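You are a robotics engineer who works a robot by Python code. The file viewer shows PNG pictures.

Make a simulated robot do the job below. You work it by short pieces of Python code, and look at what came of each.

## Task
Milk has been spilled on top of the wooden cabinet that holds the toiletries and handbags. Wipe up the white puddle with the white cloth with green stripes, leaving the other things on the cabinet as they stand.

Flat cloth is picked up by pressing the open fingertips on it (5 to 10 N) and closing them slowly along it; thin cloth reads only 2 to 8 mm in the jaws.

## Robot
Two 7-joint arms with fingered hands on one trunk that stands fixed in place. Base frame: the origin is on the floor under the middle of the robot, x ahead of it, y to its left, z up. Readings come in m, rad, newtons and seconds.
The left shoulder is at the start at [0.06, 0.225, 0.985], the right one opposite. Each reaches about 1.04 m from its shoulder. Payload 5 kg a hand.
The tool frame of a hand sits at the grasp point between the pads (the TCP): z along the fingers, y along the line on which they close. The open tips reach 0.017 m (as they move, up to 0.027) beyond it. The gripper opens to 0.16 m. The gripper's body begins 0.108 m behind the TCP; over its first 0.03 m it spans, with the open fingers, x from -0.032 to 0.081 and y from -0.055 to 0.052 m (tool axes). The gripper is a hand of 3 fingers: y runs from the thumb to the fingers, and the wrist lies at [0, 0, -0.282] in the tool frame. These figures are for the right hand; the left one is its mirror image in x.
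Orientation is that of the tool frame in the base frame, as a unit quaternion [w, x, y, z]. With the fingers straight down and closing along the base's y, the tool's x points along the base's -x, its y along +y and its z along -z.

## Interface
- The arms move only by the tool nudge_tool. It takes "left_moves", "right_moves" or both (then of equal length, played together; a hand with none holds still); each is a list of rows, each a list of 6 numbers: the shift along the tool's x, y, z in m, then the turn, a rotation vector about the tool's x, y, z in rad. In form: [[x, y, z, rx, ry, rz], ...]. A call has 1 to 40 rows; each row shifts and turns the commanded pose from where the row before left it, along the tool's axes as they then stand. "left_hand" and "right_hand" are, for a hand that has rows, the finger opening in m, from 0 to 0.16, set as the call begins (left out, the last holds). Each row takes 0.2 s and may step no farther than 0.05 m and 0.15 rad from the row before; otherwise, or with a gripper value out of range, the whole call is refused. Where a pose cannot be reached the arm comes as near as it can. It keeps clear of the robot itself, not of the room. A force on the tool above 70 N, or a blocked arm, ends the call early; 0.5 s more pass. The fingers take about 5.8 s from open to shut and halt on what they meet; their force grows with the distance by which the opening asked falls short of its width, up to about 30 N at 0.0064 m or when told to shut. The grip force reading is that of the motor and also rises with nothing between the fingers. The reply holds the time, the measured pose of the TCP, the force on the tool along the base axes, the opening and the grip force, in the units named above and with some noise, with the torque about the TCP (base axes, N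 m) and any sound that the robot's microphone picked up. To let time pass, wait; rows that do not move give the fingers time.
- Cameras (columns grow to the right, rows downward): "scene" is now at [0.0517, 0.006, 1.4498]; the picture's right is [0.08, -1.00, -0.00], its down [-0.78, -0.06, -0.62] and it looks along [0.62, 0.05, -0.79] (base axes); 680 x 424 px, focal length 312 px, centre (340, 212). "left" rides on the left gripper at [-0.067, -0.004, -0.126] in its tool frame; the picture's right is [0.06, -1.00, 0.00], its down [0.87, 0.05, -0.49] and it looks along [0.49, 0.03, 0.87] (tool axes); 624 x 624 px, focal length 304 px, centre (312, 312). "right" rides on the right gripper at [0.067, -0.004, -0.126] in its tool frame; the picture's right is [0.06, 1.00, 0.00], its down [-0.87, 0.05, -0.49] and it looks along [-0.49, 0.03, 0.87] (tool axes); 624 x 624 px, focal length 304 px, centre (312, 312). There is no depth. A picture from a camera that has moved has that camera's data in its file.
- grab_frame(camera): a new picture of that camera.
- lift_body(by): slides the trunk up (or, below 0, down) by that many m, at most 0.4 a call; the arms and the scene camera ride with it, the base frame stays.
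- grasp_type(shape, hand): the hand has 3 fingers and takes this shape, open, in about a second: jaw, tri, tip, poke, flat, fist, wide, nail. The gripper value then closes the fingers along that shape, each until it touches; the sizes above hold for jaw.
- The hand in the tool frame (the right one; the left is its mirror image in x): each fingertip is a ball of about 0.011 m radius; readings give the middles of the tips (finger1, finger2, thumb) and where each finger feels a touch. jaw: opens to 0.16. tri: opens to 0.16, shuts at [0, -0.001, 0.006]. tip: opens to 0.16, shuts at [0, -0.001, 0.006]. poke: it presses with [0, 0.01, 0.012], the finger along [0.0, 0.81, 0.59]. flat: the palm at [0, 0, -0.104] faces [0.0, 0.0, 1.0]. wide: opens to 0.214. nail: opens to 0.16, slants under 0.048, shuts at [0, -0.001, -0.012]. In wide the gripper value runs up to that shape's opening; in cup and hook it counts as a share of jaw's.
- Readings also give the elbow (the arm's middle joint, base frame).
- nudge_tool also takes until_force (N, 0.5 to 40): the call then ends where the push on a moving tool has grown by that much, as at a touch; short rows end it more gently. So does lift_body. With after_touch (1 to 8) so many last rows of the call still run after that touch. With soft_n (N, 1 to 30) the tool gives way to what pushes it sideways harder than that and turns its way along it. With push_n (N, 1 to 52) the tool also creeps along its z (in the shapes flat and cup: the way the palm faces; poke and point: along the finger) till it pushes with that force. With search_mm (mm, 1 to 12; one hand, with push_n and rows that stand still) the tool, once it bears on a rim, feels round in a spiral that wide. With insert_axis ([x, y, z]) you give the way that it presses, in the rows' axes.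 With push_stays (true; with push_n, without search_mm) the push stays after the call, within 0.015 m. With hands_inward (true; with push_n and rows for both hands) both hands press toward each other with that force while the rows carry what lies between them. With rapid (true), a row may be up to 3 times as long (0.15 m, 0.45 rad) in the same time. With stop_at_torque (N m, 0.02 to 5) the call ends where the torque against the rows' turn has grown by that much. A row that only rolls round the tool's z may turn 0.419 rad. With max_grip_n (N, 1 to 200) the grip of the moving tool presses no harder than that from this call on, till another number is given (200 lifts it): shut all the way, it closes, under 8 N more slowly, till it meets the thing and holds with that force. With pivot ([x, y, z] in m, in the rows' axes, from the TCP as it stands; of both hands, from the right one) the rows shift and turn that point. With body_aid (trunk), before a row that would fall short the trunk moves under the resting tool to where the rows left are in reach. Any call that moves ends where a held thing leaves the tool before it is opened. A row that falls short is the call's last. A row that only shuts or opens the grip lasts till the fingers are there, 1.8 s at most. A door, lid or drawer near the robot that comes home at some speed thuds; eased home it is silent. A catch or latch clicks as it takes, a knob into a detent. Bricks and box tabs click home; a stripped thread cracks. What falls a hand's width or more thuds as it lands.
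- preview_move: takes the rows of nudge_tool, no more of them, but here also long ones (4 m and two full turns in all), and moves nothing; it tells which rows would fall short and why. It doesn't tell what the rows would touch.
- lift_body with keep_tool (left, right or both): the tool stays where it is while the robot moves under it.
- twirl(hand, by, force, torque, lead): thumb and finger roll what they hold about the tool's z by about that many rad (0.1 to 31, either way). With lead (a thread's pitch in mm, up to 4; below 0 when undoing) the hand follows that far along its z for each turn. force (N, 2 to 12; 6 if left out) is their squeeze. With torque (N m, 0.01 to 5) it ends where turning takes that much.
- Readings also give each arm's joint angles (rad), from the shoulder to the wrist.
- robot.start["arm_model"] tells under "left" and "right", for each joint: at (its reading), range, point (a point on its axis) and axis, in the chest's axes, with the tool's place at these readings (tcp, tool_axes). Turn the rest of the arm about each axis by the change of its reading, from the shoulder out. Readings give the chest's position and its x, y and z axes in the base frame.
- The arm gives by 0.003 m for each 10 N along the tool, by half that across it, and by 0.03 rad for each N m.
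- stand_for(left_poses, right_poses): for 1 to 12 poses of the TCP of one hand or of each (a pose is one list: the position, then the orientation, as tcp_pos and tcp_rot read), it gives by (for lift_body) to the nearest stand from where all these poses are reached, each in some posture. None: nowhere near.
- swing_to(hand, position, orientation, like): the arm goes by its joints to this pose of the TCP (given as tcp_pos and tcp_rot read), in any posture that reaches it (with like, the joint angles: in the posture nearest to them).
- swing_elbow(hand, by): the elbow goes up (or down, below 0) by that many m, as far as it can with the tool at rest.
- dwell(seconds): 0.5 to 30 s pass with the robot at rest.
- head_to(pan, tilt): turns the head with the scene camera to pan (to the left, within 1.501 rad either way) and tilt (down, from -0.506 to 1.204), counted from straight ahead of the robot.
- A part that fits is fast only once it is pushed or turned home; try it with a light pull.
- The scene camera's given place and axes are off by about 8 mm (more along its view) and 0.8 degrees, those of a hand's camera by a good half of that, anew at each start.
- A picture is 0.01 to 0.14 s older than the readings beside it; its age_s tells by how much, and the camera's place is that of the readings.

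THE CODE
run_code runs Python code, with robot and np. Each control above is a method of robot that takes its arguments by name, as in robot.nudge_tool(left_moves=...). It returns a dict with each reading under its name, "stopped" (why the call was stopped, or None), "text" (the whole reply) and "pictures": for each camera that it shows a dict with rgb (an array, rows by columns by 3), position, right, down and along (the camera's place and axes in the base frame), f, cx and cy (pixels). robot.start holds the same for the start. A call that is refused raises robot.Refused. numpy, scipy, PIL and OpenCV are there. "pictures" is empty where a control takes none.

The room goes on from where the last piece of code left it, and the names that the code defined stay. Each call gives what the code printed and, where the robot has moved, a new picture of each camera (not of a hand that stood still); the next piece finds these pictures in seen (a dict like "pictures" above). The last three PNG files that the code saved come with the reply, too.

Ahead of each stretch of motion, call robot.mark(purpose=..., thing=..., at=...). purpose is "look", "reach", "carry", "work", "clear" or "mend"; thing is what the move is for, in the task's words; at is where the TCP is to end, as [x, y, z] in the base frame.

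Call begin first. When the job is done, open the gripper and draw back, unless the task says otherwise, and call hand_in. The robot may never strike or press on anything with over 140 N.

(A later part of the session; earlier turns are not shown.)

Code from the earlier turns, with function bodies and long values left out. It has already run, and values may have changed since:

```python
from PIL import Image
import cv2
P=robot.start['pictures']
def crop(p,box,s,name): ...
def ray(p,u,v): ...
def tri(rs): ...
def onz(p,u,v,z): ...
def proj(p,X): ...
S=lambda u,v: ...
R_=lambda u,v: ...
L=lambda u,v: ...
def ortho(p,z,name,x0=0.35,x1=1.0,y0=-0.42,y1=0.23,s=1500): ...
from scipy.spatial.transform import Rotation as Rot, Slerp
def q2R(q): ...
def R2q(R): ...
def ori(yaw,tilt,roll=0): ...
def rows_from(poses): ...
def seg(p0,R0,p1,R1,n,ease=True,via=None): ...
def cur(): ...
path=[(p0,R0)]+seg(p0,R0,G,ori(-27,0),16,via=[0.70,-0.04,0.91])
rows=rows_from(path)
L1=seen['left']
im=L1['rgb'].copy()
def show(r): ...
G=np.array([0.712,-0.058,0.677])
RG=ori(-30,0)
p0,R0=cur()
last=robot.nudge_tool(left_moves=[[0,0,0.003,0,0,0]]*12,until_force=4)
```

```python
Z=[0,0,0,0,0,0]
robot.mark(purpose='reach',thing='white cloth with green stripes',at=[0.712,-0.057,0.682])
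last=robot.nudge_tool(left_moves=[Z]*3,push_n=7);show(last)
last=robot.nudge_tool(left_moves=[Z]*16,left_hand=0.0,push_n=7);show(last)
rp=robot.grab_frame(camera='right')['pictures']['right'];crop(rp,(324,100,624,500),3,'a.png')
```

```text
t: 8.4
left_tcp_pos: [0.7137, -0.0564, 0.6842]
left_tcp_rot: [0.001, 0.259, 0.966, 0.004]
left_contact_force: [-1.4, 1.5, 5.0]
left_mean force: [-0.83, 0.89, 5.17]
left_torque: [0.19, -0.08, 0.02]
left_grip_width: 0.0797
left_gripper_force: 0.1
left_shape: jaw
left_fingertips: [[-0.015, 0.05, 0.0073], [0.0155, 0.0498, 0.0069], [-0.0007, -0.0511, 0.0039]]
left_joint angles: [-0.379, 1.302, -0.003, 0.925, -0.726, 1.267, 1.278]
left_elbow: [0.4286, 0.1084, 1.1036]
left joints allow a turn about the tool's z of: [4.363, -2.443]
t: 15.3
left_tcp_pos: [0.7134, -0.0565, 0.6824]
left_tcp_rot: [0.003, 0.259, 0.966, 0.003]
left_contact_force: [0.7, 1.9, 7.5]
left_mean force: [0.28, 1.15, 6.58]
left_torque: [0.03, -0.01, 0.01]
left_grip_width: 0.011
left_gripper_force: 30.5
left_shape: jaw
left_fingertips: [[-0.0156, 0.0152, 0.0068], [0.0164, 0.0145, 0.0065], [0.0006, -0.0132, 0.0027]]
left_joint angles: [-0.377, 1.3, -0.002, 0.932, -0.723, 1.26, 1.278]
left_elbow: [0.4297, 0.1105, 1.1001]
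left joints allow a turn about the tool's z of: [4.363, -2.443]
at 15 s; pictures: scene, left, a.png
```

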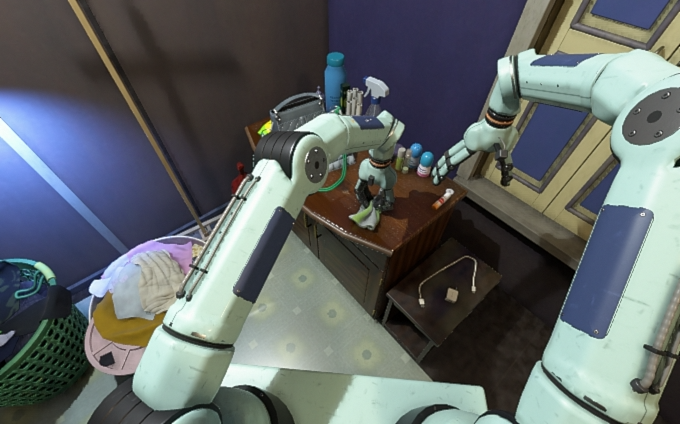

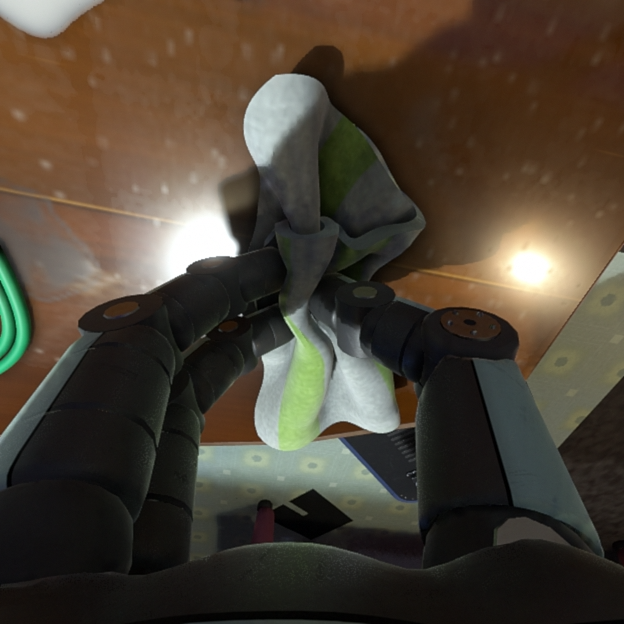

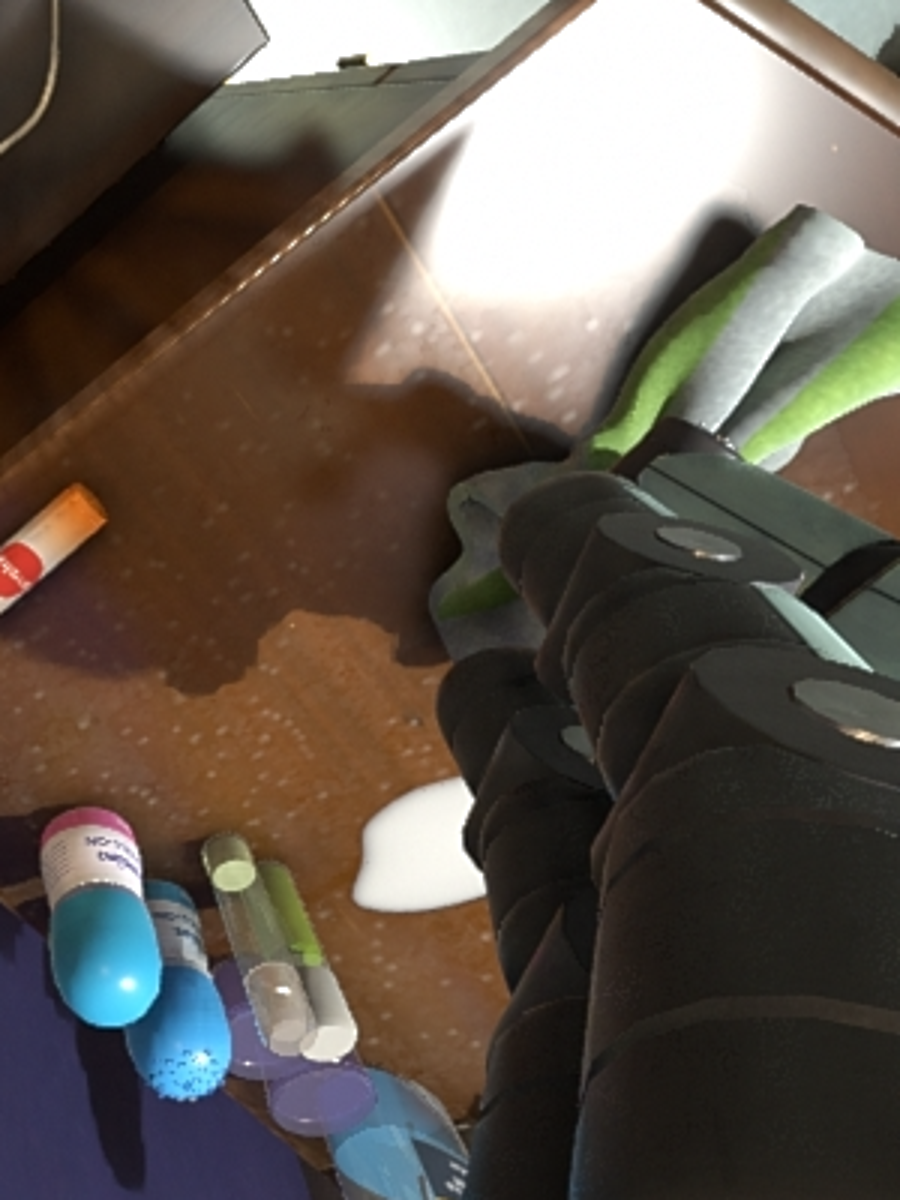

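```python
T=np.array([0.82,-0.055,0.70]);RT=ori(-6,30)
p0,R0=cur()
rows=rows_from([(p0,R0)]+seg(p0,R0,T,RT,12,via=[0.73,-0.056,0.725]))
print(robot.preview_move(left_moves=rows)['text'])
robot.mark(purpose='carry',thing='white cloth with green stripes',at=T.tolist())
last=robot.nudge_tool(left_moves=rows);show(last)
rp=robot.grab_frame(camera='right')['pictures']['right'];crop(rp,(324,200,624,500),3,'a.png')
lp=robot.grab_frame(camera='left')['pictures']['left'];ortho(lp,0.662,'b.png',x0=0.68,x1=1.08,y0=-0.25,y1=0.15,s=2400)
```

```text
every row is in reach
left fingertips at the last pose, as now bent (base frame): [[0.836, -0.042, 0.698], [0.81, -0.039, 0.684], [0.819, -0.068, 0.694]]
t: 18.2
left_tcp_pos: [0.8178, -0.055, 0.6947]
left_tcp_rot: [0.256, 0.052, 0.965, -0.012]
left_contact_force: [-0.3, 1.0, 0.0]
left_torque: [0.06, 0.04, -0.12]
left_grip_width: 0.0106
left_gripper_force: 30.2
left_shape: jaw
left_fingertips: [[-0.0156, 0.0152, 0.0068], [0.0159, 0.0144, 0.0048], [0.0, -0.0124, 0.003]]
left_joint angles: [-0.497, 1.25, -0.264, 1.154, -0.646, 0.503, 2.142]
left_elbow: [0.4125, 0.0857, 1.1322]
left joints allow a turn about the tool's z of: [5.411, -2.094]
at 18 s; pictures: scene, left, a.png, b.png
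```

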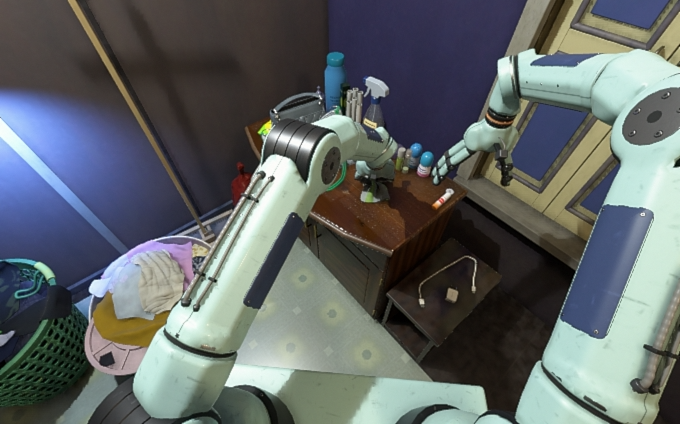

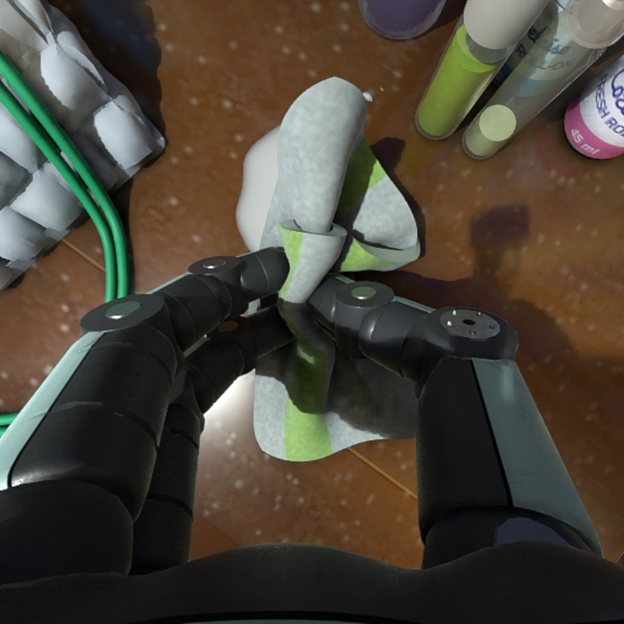

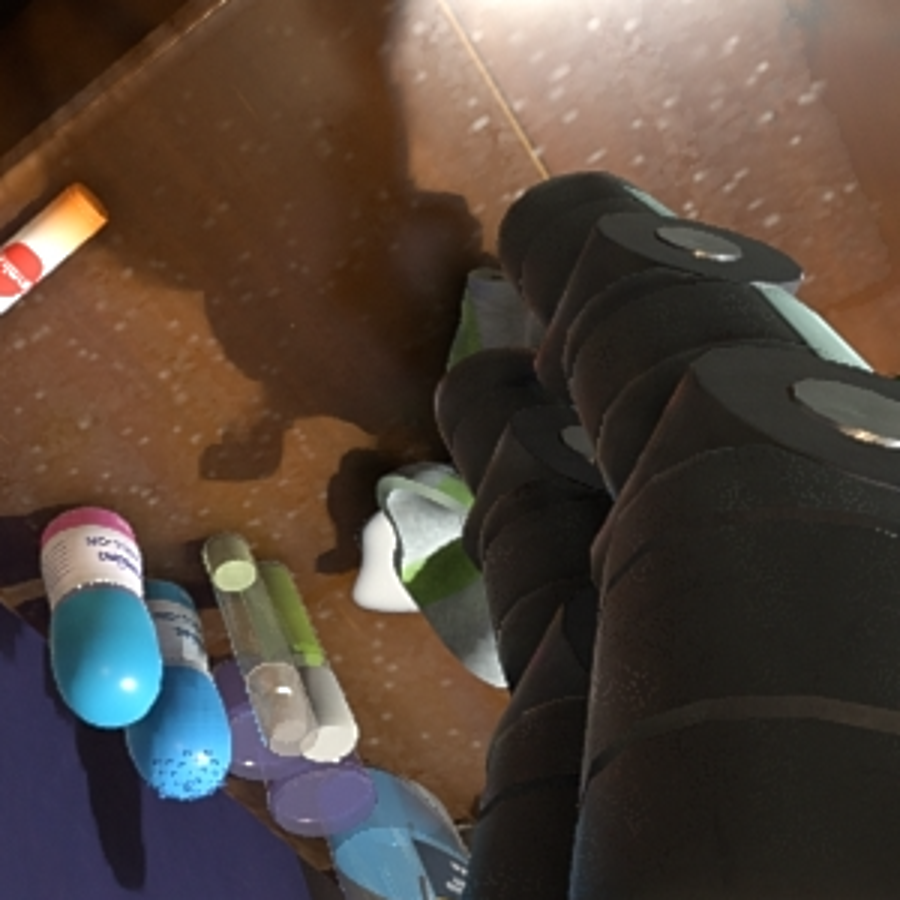

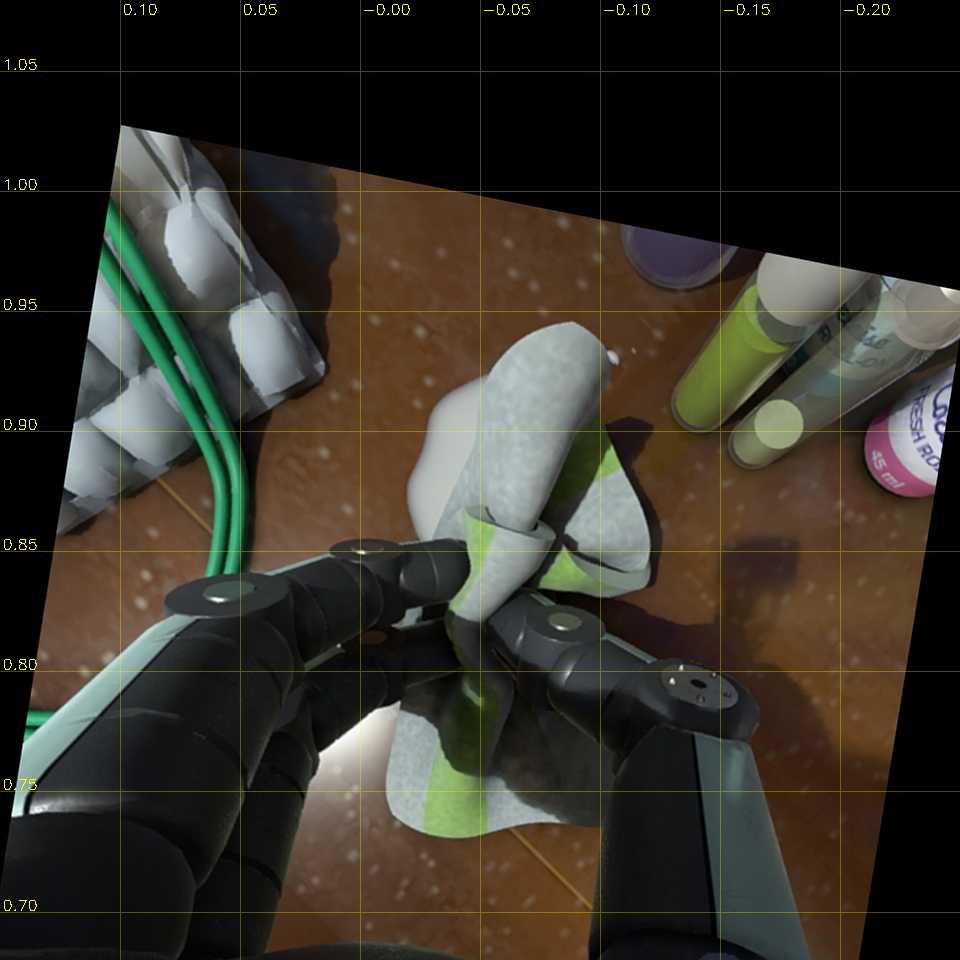

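```python
def downax(R): return [float(a) for a in R.inv().apply([0,0,-1])]
def look():
    global rp,lp
    rp=robot.grab_frame(camera='right')['pictures']['right'];crop(rp,(324,290,524,490),5,'a.png')
    lp=robot.grab_frame(camera='left')['pictures']['left'];ortho(lp,0.662,'b.png',x0=0.72,x1=1.12,y0=-0.25,y1=0.15,s=2400)
T=np.array([0.895,-0.054,0.684]);RT=ori(-4,33)
robot.mark(purpose='work',thing='white puddle of milk',at=T.tolist())
p0,R0=cur()
last=robot.nudge_tool(left_moves=[list(np.array(downax(R0))*0.003)+[0,0,0]]*8,until_force=3);show(last)
p0,R0=cur();T[2]=p0[2]
rows=rows_from([(p0,R0)]+seg(p0,R0,T,RT,15,ease=False))
pv=robot.preview_move(left_moves=rows)['text'];print(pv)
if pv.startswith('every'):
    last=robot.nudge_tool(left_moves=rows,push_n=5,insert_axis=downax(R0));show(last)
look()
```

```text
t: 19.8
left_tcp_pos: [0.8185, -0.0554, 0.6898]
left_tcp_rot: [0.256, 0.052, 0.965, -0.012]
left_contact_force: [0.6, 0.0, 2.7]
left_torque: [0.06, 0.08, -0.06]
left_grip_width: 0.0105
left_gripper_force: 29.7
left_shape: jaw
left_fingertips: [[-0.0156, 0.0152, 0.0068], [0.0151, 0.0147, 0.0052], [0.0, -0.0124, 0.003]]
left_joint angles: [-0.496, 1.26, -0.267, 1.147, -0.642, 0.499, 2.142]
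left_elbow: [0.4127, 0.0845, 1.128]
left joints allow a turn about the tool's z of: [5.411, -2.094]
stopped in row 4 (left hand): the force on the tool changed by as much as was asked; the commanded pose now lies on the row's line, as far along as the tool got
every row is in reach
left fingertips at the last pose, as now bent (base frame): [[0.912, -0.039, 0.693], [0.887, -0.039, 0.677], [0.896, -0.065, 0.687]]
t: 23.2
left_tcp_pos: [0.894, -0.0547, 0.6887]
left_tcp_rot: [0.281, 0.033, 0.959, -0.011]
left_contact_force: [-2.1, -0.4, 3.4]
left_torque: [0.12, 0.14, -0.05]
left_grip_width: 0.0106
left_gripper_force: 29.9
left_shape: jaw
left_fingertips: [[-0.0156, 0.0152, 0.0068], [0.0151, 0.0147, 0.0052], [0.0, -0.0124, 0.003]]
left_joint angles: [-0.398, 1.45, -0.22, 0.703, -0.628, 0.698, 1.962]
left_elbow: [0.4339, 0.0898, 1.0462]
left joints allow a turn about the tool's z of: [5.061, -1.571]
at 23 s; pictures: scene, left, a.png, b.png
```

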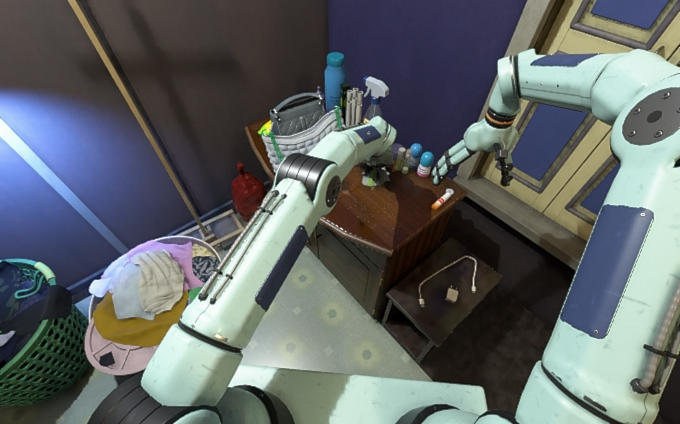

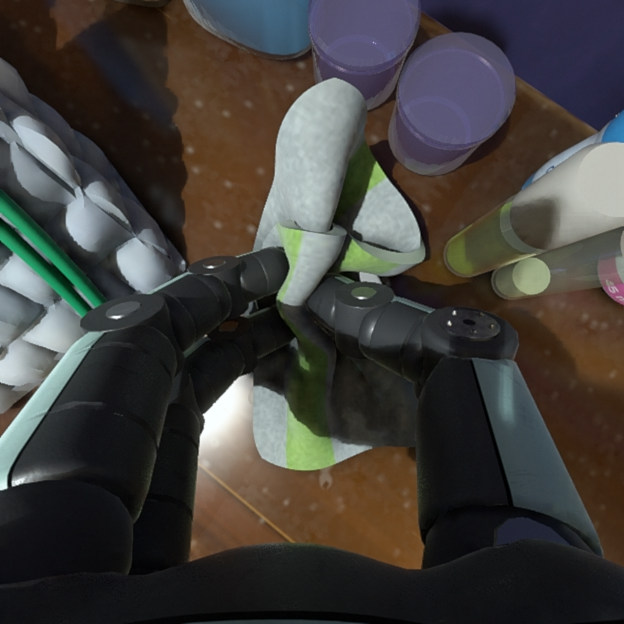

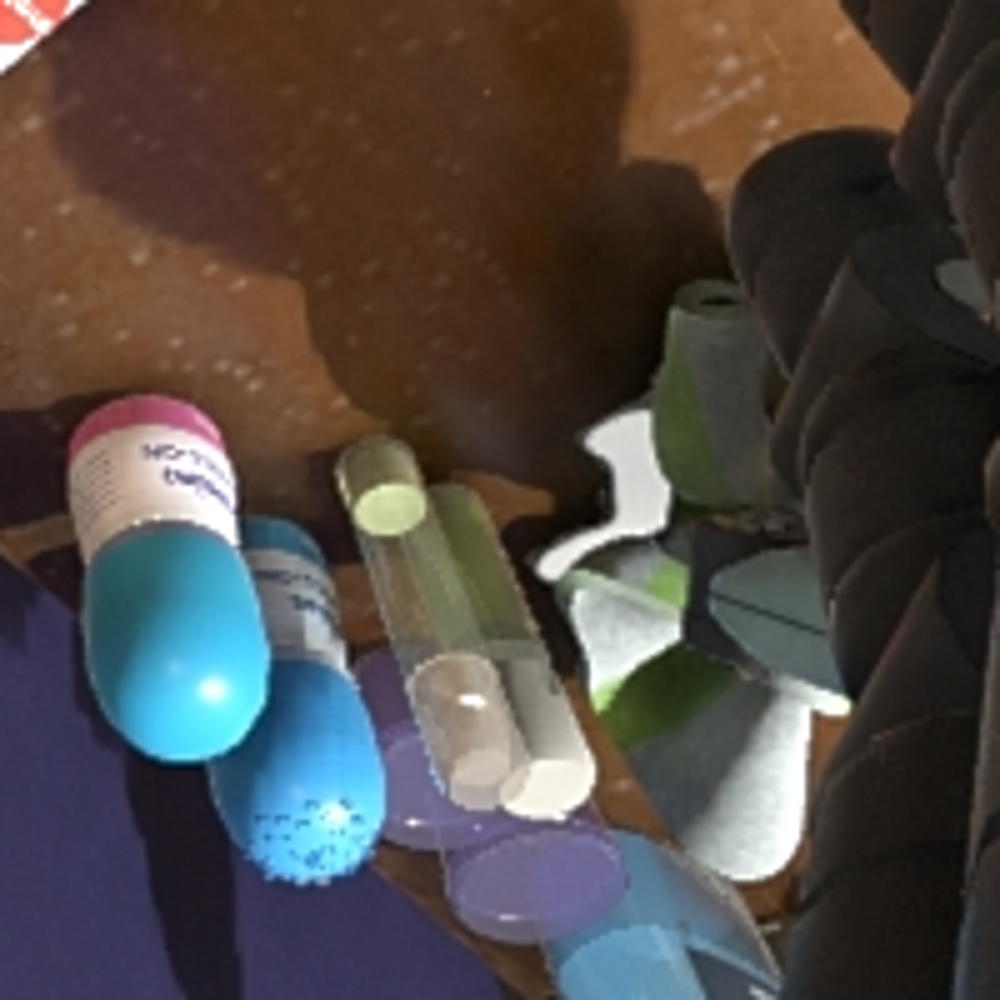

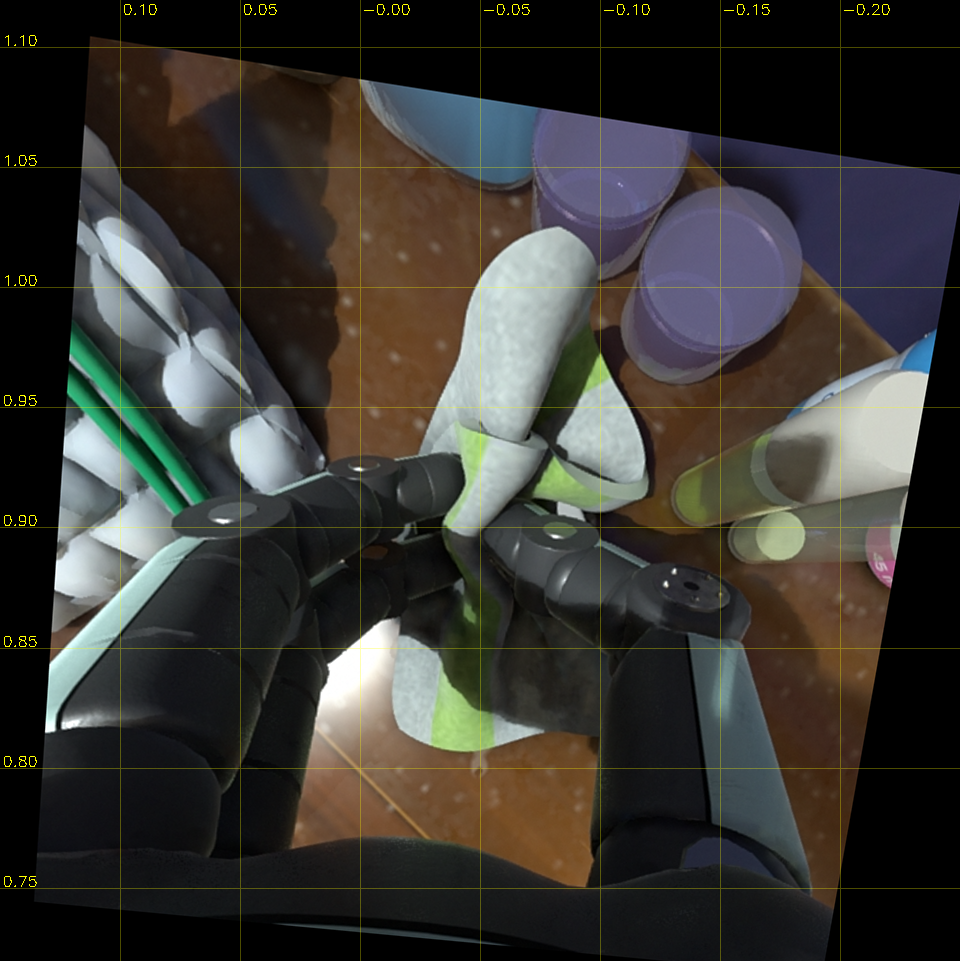

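```python
ortho(rp,0.662,'a.png',x0=0.78,x1=1.03,y0=-0.2,y1=0.05,s=3600)
ortho(P['right'],0.662,'b.png',x0=0.78,x1=1.03,y0=-0.2,y1=0.05,s=3600)
crop(lp,(200,150,520,480),3,'c.png')
RR=lambda u,v:ray(rp,324+u/5,290+v/5)
for n,rs in dict(flap=[ray(lp,425,250),RR(560,585)],stripe=[ray(lp,386,177),RR(596,712)],tip=[ray(lp,335,78),RR(760,880)]).items():
    x,e=tri(rs);print(n,x.round(4),np.round(e,4))
```

```text
flap [ 0.9148 -0.1125  0.6833] [0.0007 0.0007]
stripe [ 0.9495 -0.0965  0.6948] [0.0022 0.0022]
tip [ 0.9575 -0.0706  0.7416] [0.0005 0.0005]
at 23 s; pictures: a.png, b.png, c.png
```

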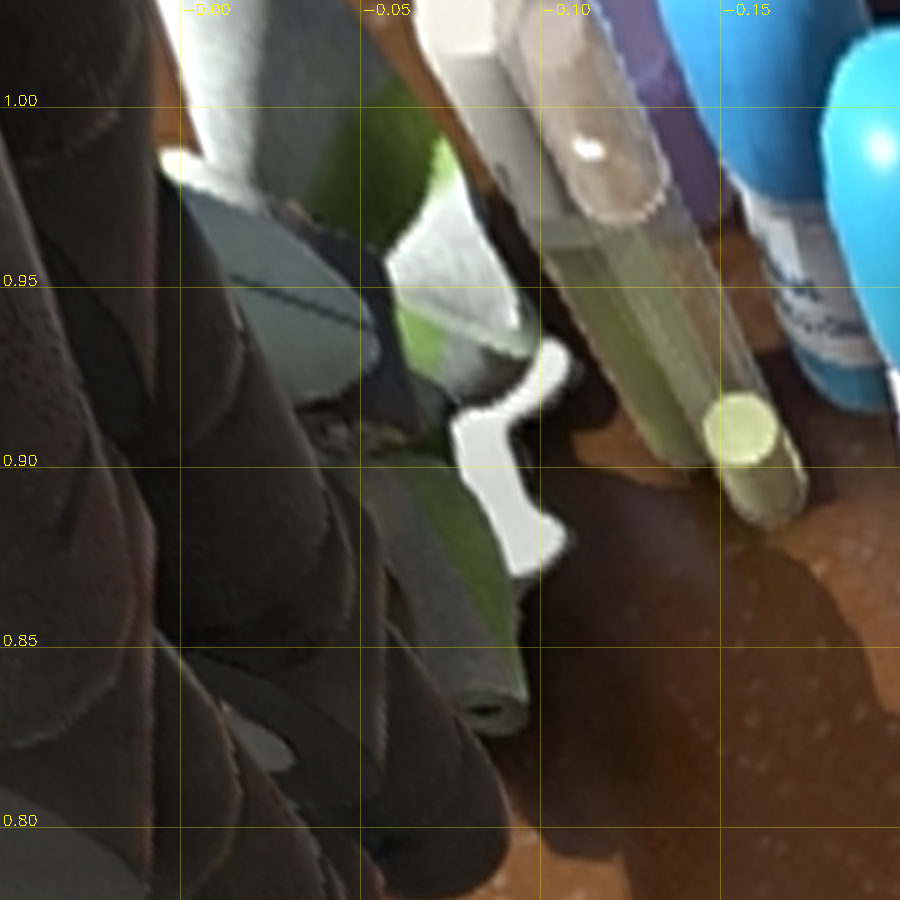

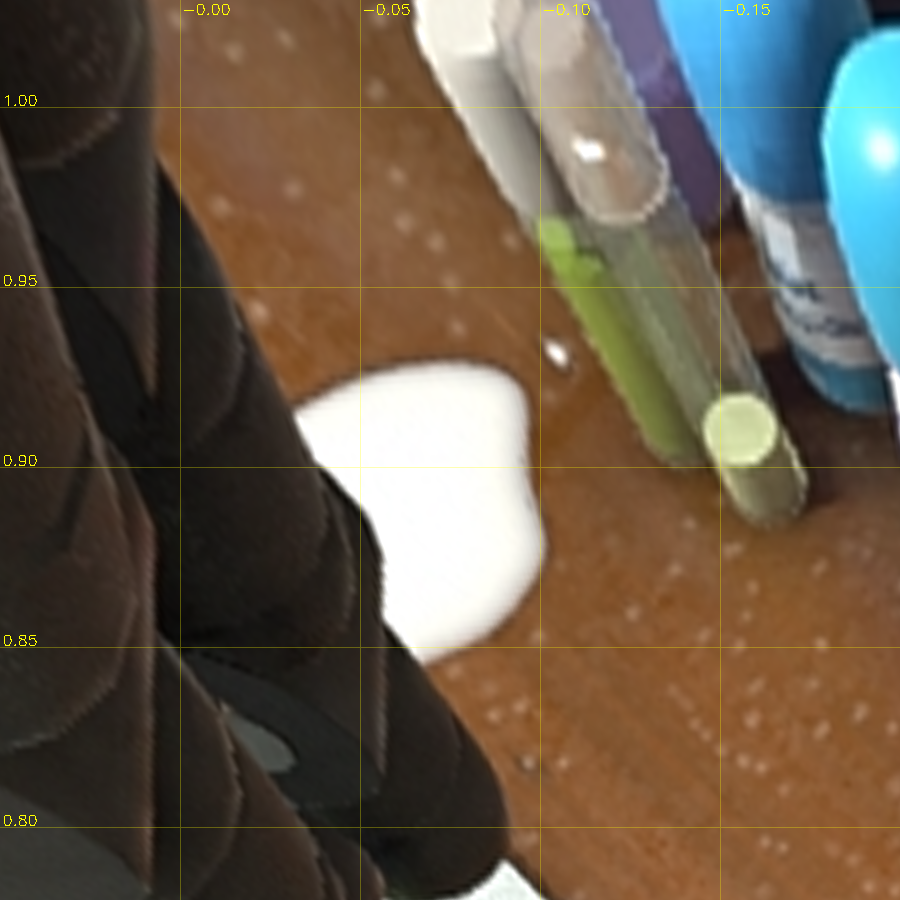

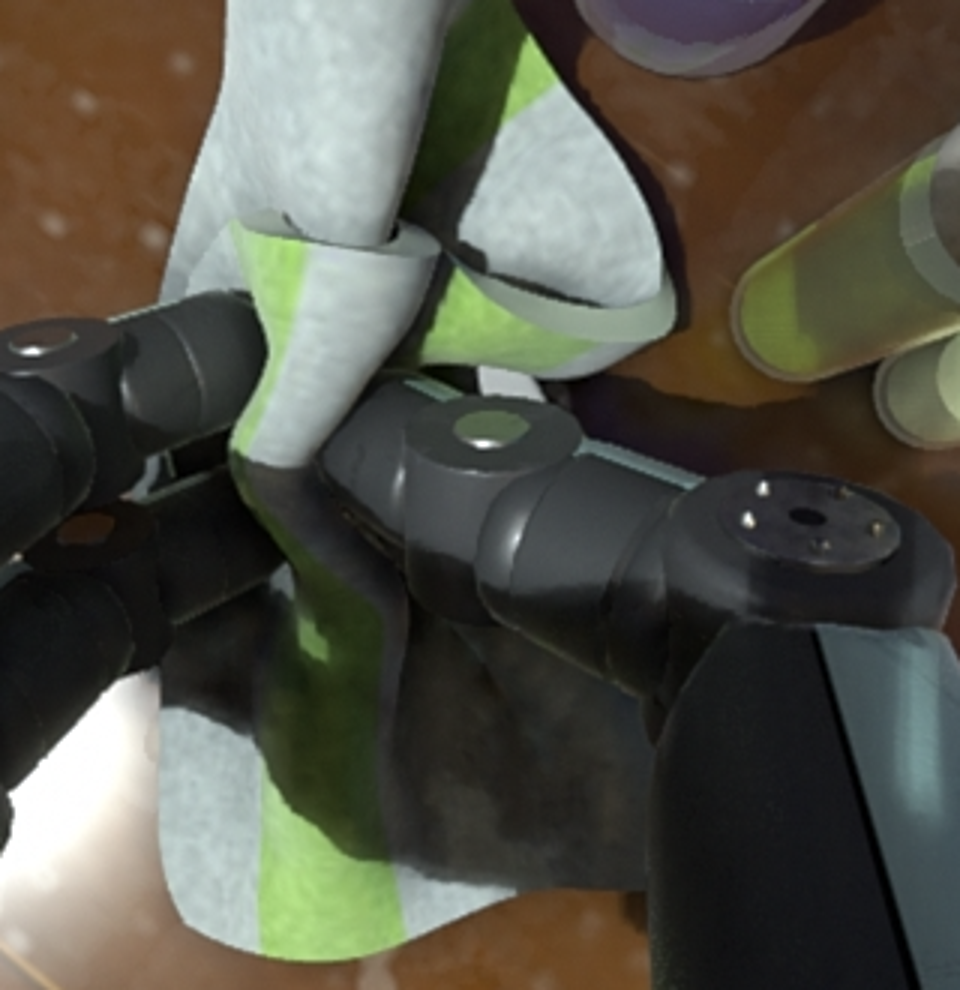

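```python
def look():
    global rp,lp
    rp=robot.grab_frame(camera='right')['pictures']['right'];ortho(rp,0.662,'a.png',x0=0.76,x1=1.01,y0=-0.2,y1=0.05,s=3600)
    lp=robot.grab_frame(camera='left')['pictures']['left'];ortho(lp,0.662,'b.png',x0=0.72,x1=1.08,y0=-0.24,y1=0.12,s=2600)
last=robot.dwell(seconds=3);show(last);look()
```

```text
t: 26.2
left_tcp_pos: [0.8942, -0.0544, 0.6886]
left_tcp_rot: [0.281, 0.032, 0.959, -0.01]
left_contact_force: [-2.0, 1.2, 4.3]
left_mean force: [-2.47, 0.49, 4.47]
left_torque: [0.12, 0.11, -0.08]
left_grip_width: 0.0106
left_gripper_force: 29.9
left_shape: jaw
left_fingertips: [[-0.0156, 0.0152, 0.0068], [0.0151, 0.0147, 0.0052], [0.0001, -0.0121, 0.0024]]
left_joint angles: [-0.398, 1.45, -0.22, 0.705, -0.63, 0.696, 1.963]
left_elbow: [0.4339, 0.0898, 1.0462]
at 26 s; pictures: scene, a.png, b.png
```

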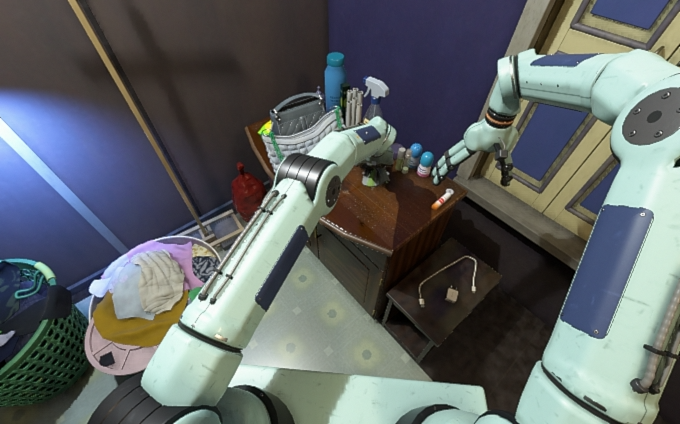

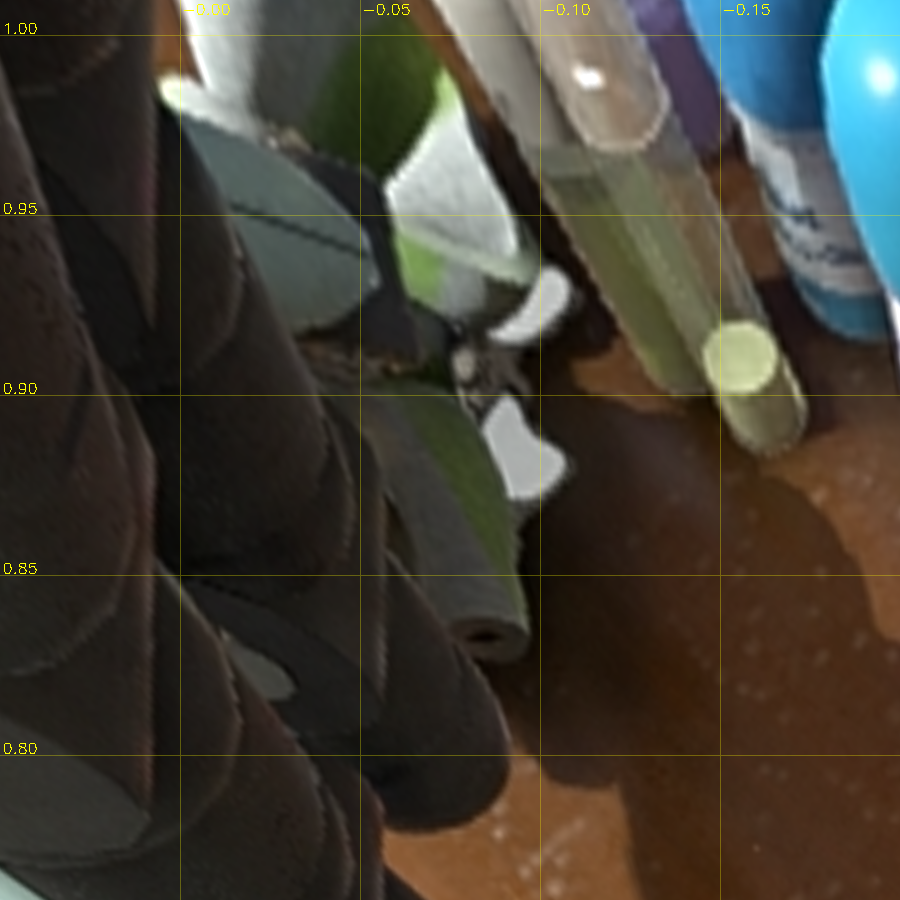

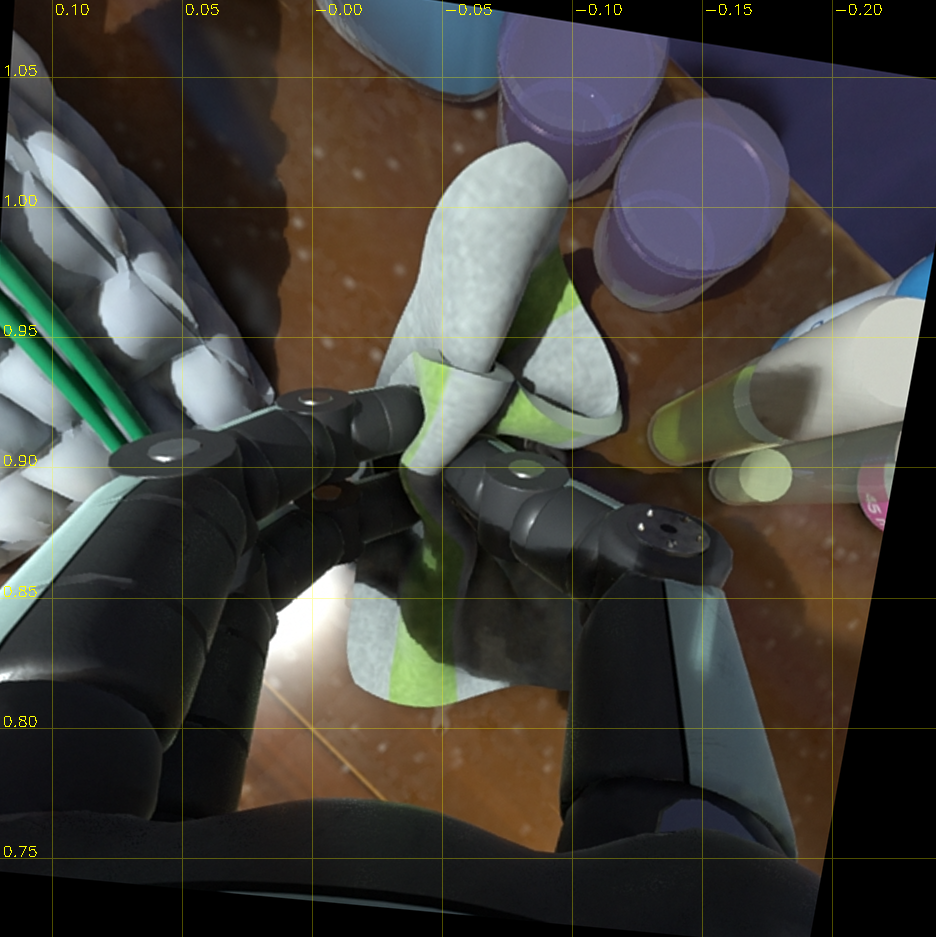

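```python
p0,R0=cur()
edge=[onz(lp,*a) for a in [(400,272,0.678),(424,262,0.681),(425,250,0.683),(420,225,0.686),(405,198,0.69),(386,177,0.695),(366,140,0.71),(366,100,0.735),(335,78,0.741)]]
cloth=R0.inv().apply(np.array(edge)-p0)
cloth=np.concatenate([np.linspace(a,b,5) for a,b in zip(cloth[:-1],cloth[1:])])
hand=np.array([[x,y,z] for x in(-.014,.014) for y,z in[(-.04,-.01),(-.058,-.032),(-.065,-.047),(-.063,-.07),(-.06,-.1)]])
obs=dict(green=(0.912,-0.140,0.0115,0.76),clear=(0.896,-0.164,0.0115,0.77),jar1=(0.981,-0.131,0.023,0.705),jar2=(1.025,-0.095,0.023,0.705),roll=(0.892,-0.228,0.02,0.76))
def clr(p,R):
    o={}
    for nm,pts in(('c',cloth),('h',hand)):
        W=p+R.apply(pts)
        for k,(x,y,r,h) in obs.items():
            d=np.hypot(W[:,0]-x,W[:,1]-y)-r;d=np.where(W[:,2]>h,np.hypot(np.maximum(d,0),W[:,2]-h),d)
            if d.min()<0.03:o[nm+'_'+k]=round(float(d.min()),4)
    return o
def ori2(yaw,tilt,spin): return ori(yaw,tilt)*Rot.from_euler('z',spin,degrees=True)
print(clr(p0,R0))
z=p0[2]
A=(np.array([0.927,-0.047,z]),ori2(-6,38,0));B=(np.array([0.912,-0.059,z-0.002]),ori2(-7,35,16))
path=[(p0,R0)]+seg(p0,R0,*A,12,ease=False,via=[0.905,-0.045,z]);path+=seg(*A,*B,12,ease=False,via=[0.926,-0.057,z])
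for p,R in path[::2]:print(p.round(3),clr(p,R),(p+R.apply(cloth[10])).round(3))
rows=rows_from(path);print(robot.preview_move(left_moves=rows)['text'])
```

```text
{'c_green': 0.0174, 'c_jar1': 0.0266, 'h_green': 0.0276}
[ 0.894 -0.054  0.689] {'c_green': 0.0174, 'c_jar1': 0.0266, 'h_green': 0.0276} [ 0.915 -0.111  0.683]
[ 0.898 -0.052  0.689] {'c_green': 0.0204, 'c_jar1': 0.0258, 'h_green': 0.0278} [ 0.918 -0.109  0.683]
[ 0.903 -0.049  0.689] {'c_green': 0.023, 'c_jar1': 0.0242, 'h_green': 0.0276} [ 0.923 -0.107  0.684]
[ 0.908 -0.048  0.689] {'c_green': 0.0255, 'c_jar1': 0.0218, 'h_green': 0.0269} [ 0.928 -0.105  0.684]
[ 0.914 -0.047  0.689] {'c_green': 0.0282, 'c_jar1': 0.019, 'h_green': 0.0249} [ 0.933 -0.104  0.685]
[ 0.92  -0.047  0.689] {'c_jar1': 0.0159, 'c_jar2': 0.027, 'h_green': 0.0226} [ 0.939 -0.104  0.685]
[ 0.927 -0.047  0.689] {'c_jar1': 0.0124, 'c_jar2': 0.0211, 'h_green': 0.0202} [ 0.946 -0.105  0.685]
[ 0.926 -0.05   0.689] {'c_jar1': 0.0092, 'c_jar2': 0.0211, 'h_green': 0.0182} [ 0.943 -0.108  0.683]
[ 0.925 -0.053  0.688] {'c_green': 0.0255, 'c_jar1': 0.0073, 'c_jar2': 0.0221, 'h_green': 0.0176} [ 0.939 -0.111  0.682]
[ 0.923 -0.055  0.688] {'c_green': 0.0211, 'c_jar1': 0.0067, 'c_jar2': 0.0248, 'h_green': 0.0181} [ 0.934 -0.114  0.679]
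[ 0.92  -0.057  0.688] {'c_green': 0.0172, 'c_jar1': 0.0064, 'c_jar2': 0.0291, 'h_green': 0.0187} [ 0.929 -0.116  0.677]
[ 0.916 -0.058  0.687] {'c_green': 0.0138, 'c_jar1': 0.0062, 'h_green': 0.0211} [ 0.923 -0.117  0.675]
[ 0.912 -0.059  0.687] {'c_green': 0.0109, 'c_jar1': 0.0066, 'h_green': 0.0252} [ 0.916 -0.118  0.673]
every row is in reach
left fingertips at the last pose, as now bent (base frame): [[0.933, -0.05, 0.691], [0.91, -0.039, 0.675], [0.911, -0.069, 0.681]]
at 26 s; pictures: scene
```

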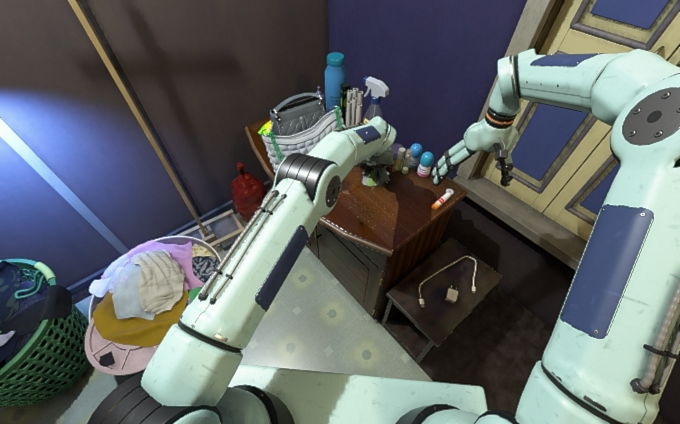

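```python
robot.mark(purpose='work',thing='white puddle of milk',at=B[0].tolist())
last=robot.nudge_tool(left_moves=rows+[Z]*10,push_n=5,insert_axis=downax(R0));show(last);look()
```

```text
t: 33.2
left_tcp_pos: [0.915, -0.0581, 0.6876]
left_tcp_rot: [0.304, 0.188, 0.933, 0.023]
left_contact_force: [0.8, 1.0, 5.2]
left_mean force: [1.8, 0.28, 5.08]
left_torque: [0.0, 0.06, 0.06]
left_grip_width: 0.0106
left_gripper_force: 29.8
left_shape: jaw
left_fingertips: [[-0.0156, 0.0152, 0.0068], [0.0151, 0.0147, 0.0052], [0.0001, -0.0121, 0.0024]]
left_joint angles: [-0.358, 1.499, -0.161, 0.611, -0.674, 0.674, 1.634]
left_elbow: [0.4421, 0.0934, 1.0229]
left joints allow a turn about the tool's z of: [4.712, -1.571]
at 33 s; pictures: scene, left, a.png, b.png
```

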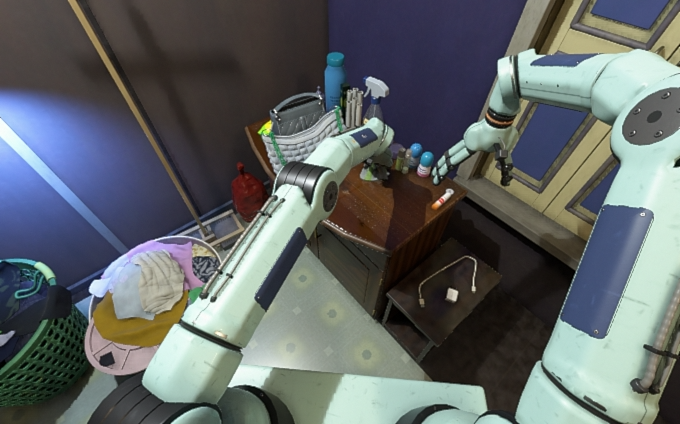

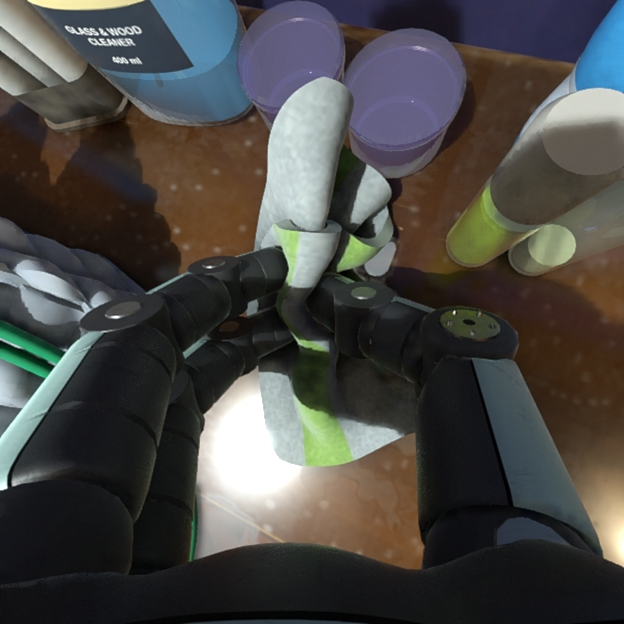

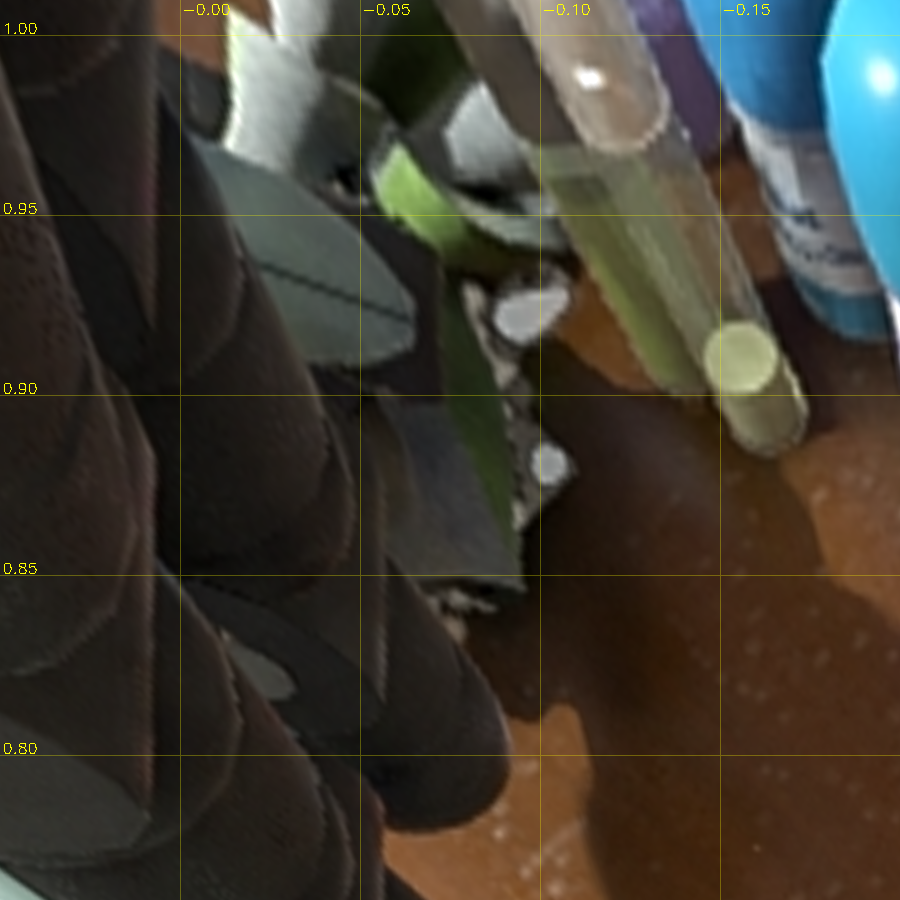

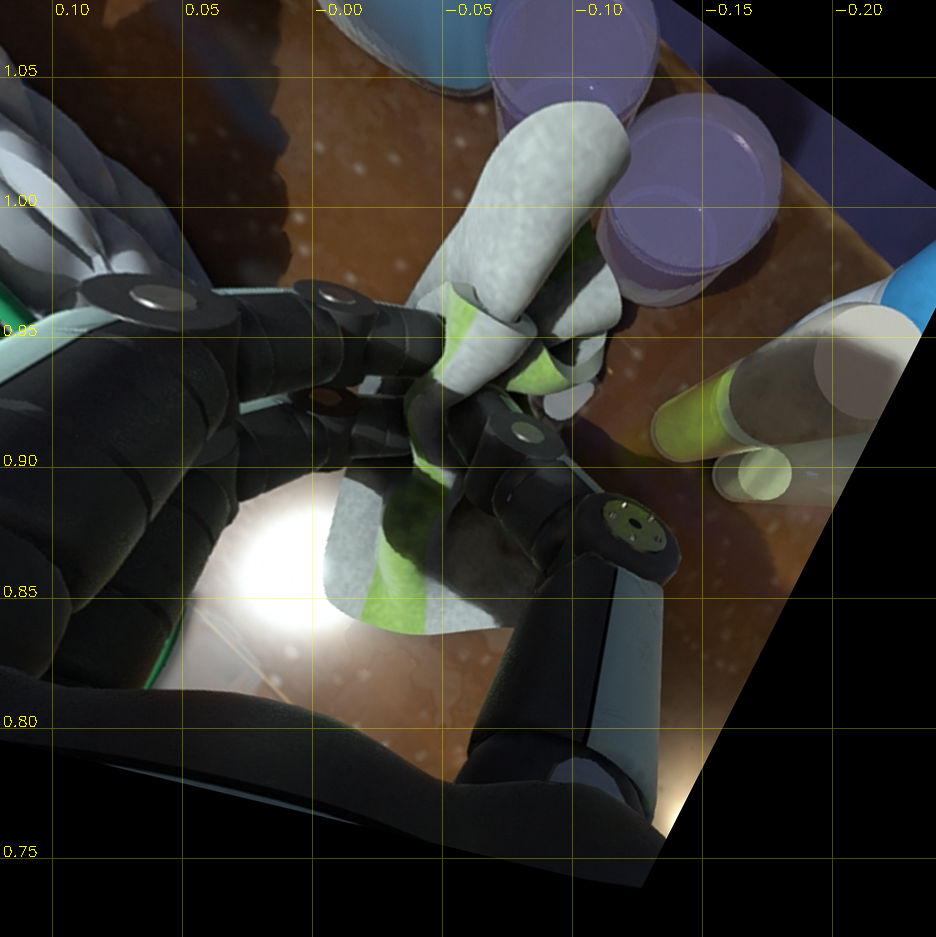

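```python
p0,R0=cur();z=p0[2]
C=(np.array([0.892,-0.067,z]),ori2(-7,33,16))
path=[(p0,R0)]+seg(p0,R0,*C,12,ease=False)
print([clr(*a) for a in path[::4]])
rows=rows_from(path);pv=robot.preview_move(left_moves=rows)['text'];print(pv)
robot.mark(purpose='work',thing='white puddle of milk',at=C[0].tolist())
if pv.startswith('every'):
    last=robot.nudge_tool(left_moves=rows+[Z]*8,push_n=5,insert_axis=downax(R0));show(last);look()
```

```text
[{'c_green': 0.0126, 'c_jar1': 0.006, 'h_green': 0.0237}, {'c_green': 0.0081, 'c_jar1': 0.0083, 'h_green': 0.0274}, {'c_green': 0.0037, 'c_jar1': 0.0125, 'h_green': 0.0288}, {'c_green': 0.001, 'c_clear': 0.0259, 'c_jar1': 0.018}]
every row is in reach
left fingertips at the last pose, as now bent (base frame): [[0.911, -0.058, 0.688], [0.887, -0.047, 0.673], [0.888, -0.077, 0.68]]
t: 37.4
left_tcp_pos: [0.8917, -0.0654, 0.6864]
left_tcp_rot: [0.286, 0.19, 0.939, 0.021]
left_contact_force: [2.0, 0.6, 4.5]
left_mean force: [2.02, 0.48, 4.68]
left_torque: [0.02, -0.05, 0.04]
left_grip_width: 0.0105
left_gripper_force: 29.9
left_shape: jaw
left_fingertips: [[-0.0156, 0.0152, 0.0068], [0.0151, 0.0147, 0.0052], [0.0001, -0.0121, 0.0024]]
left_joint angles: [-0.391, 1.44, -0.178, 0.737, -0.668, 0.653, 1.681]
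left_elbow: [0.4337, 0.0894, 1.0501]
left joints allow a turn about the tool's z of: [4.712, -1.92]
at 37 s; pictures: scene, left, a.png, b.png
```

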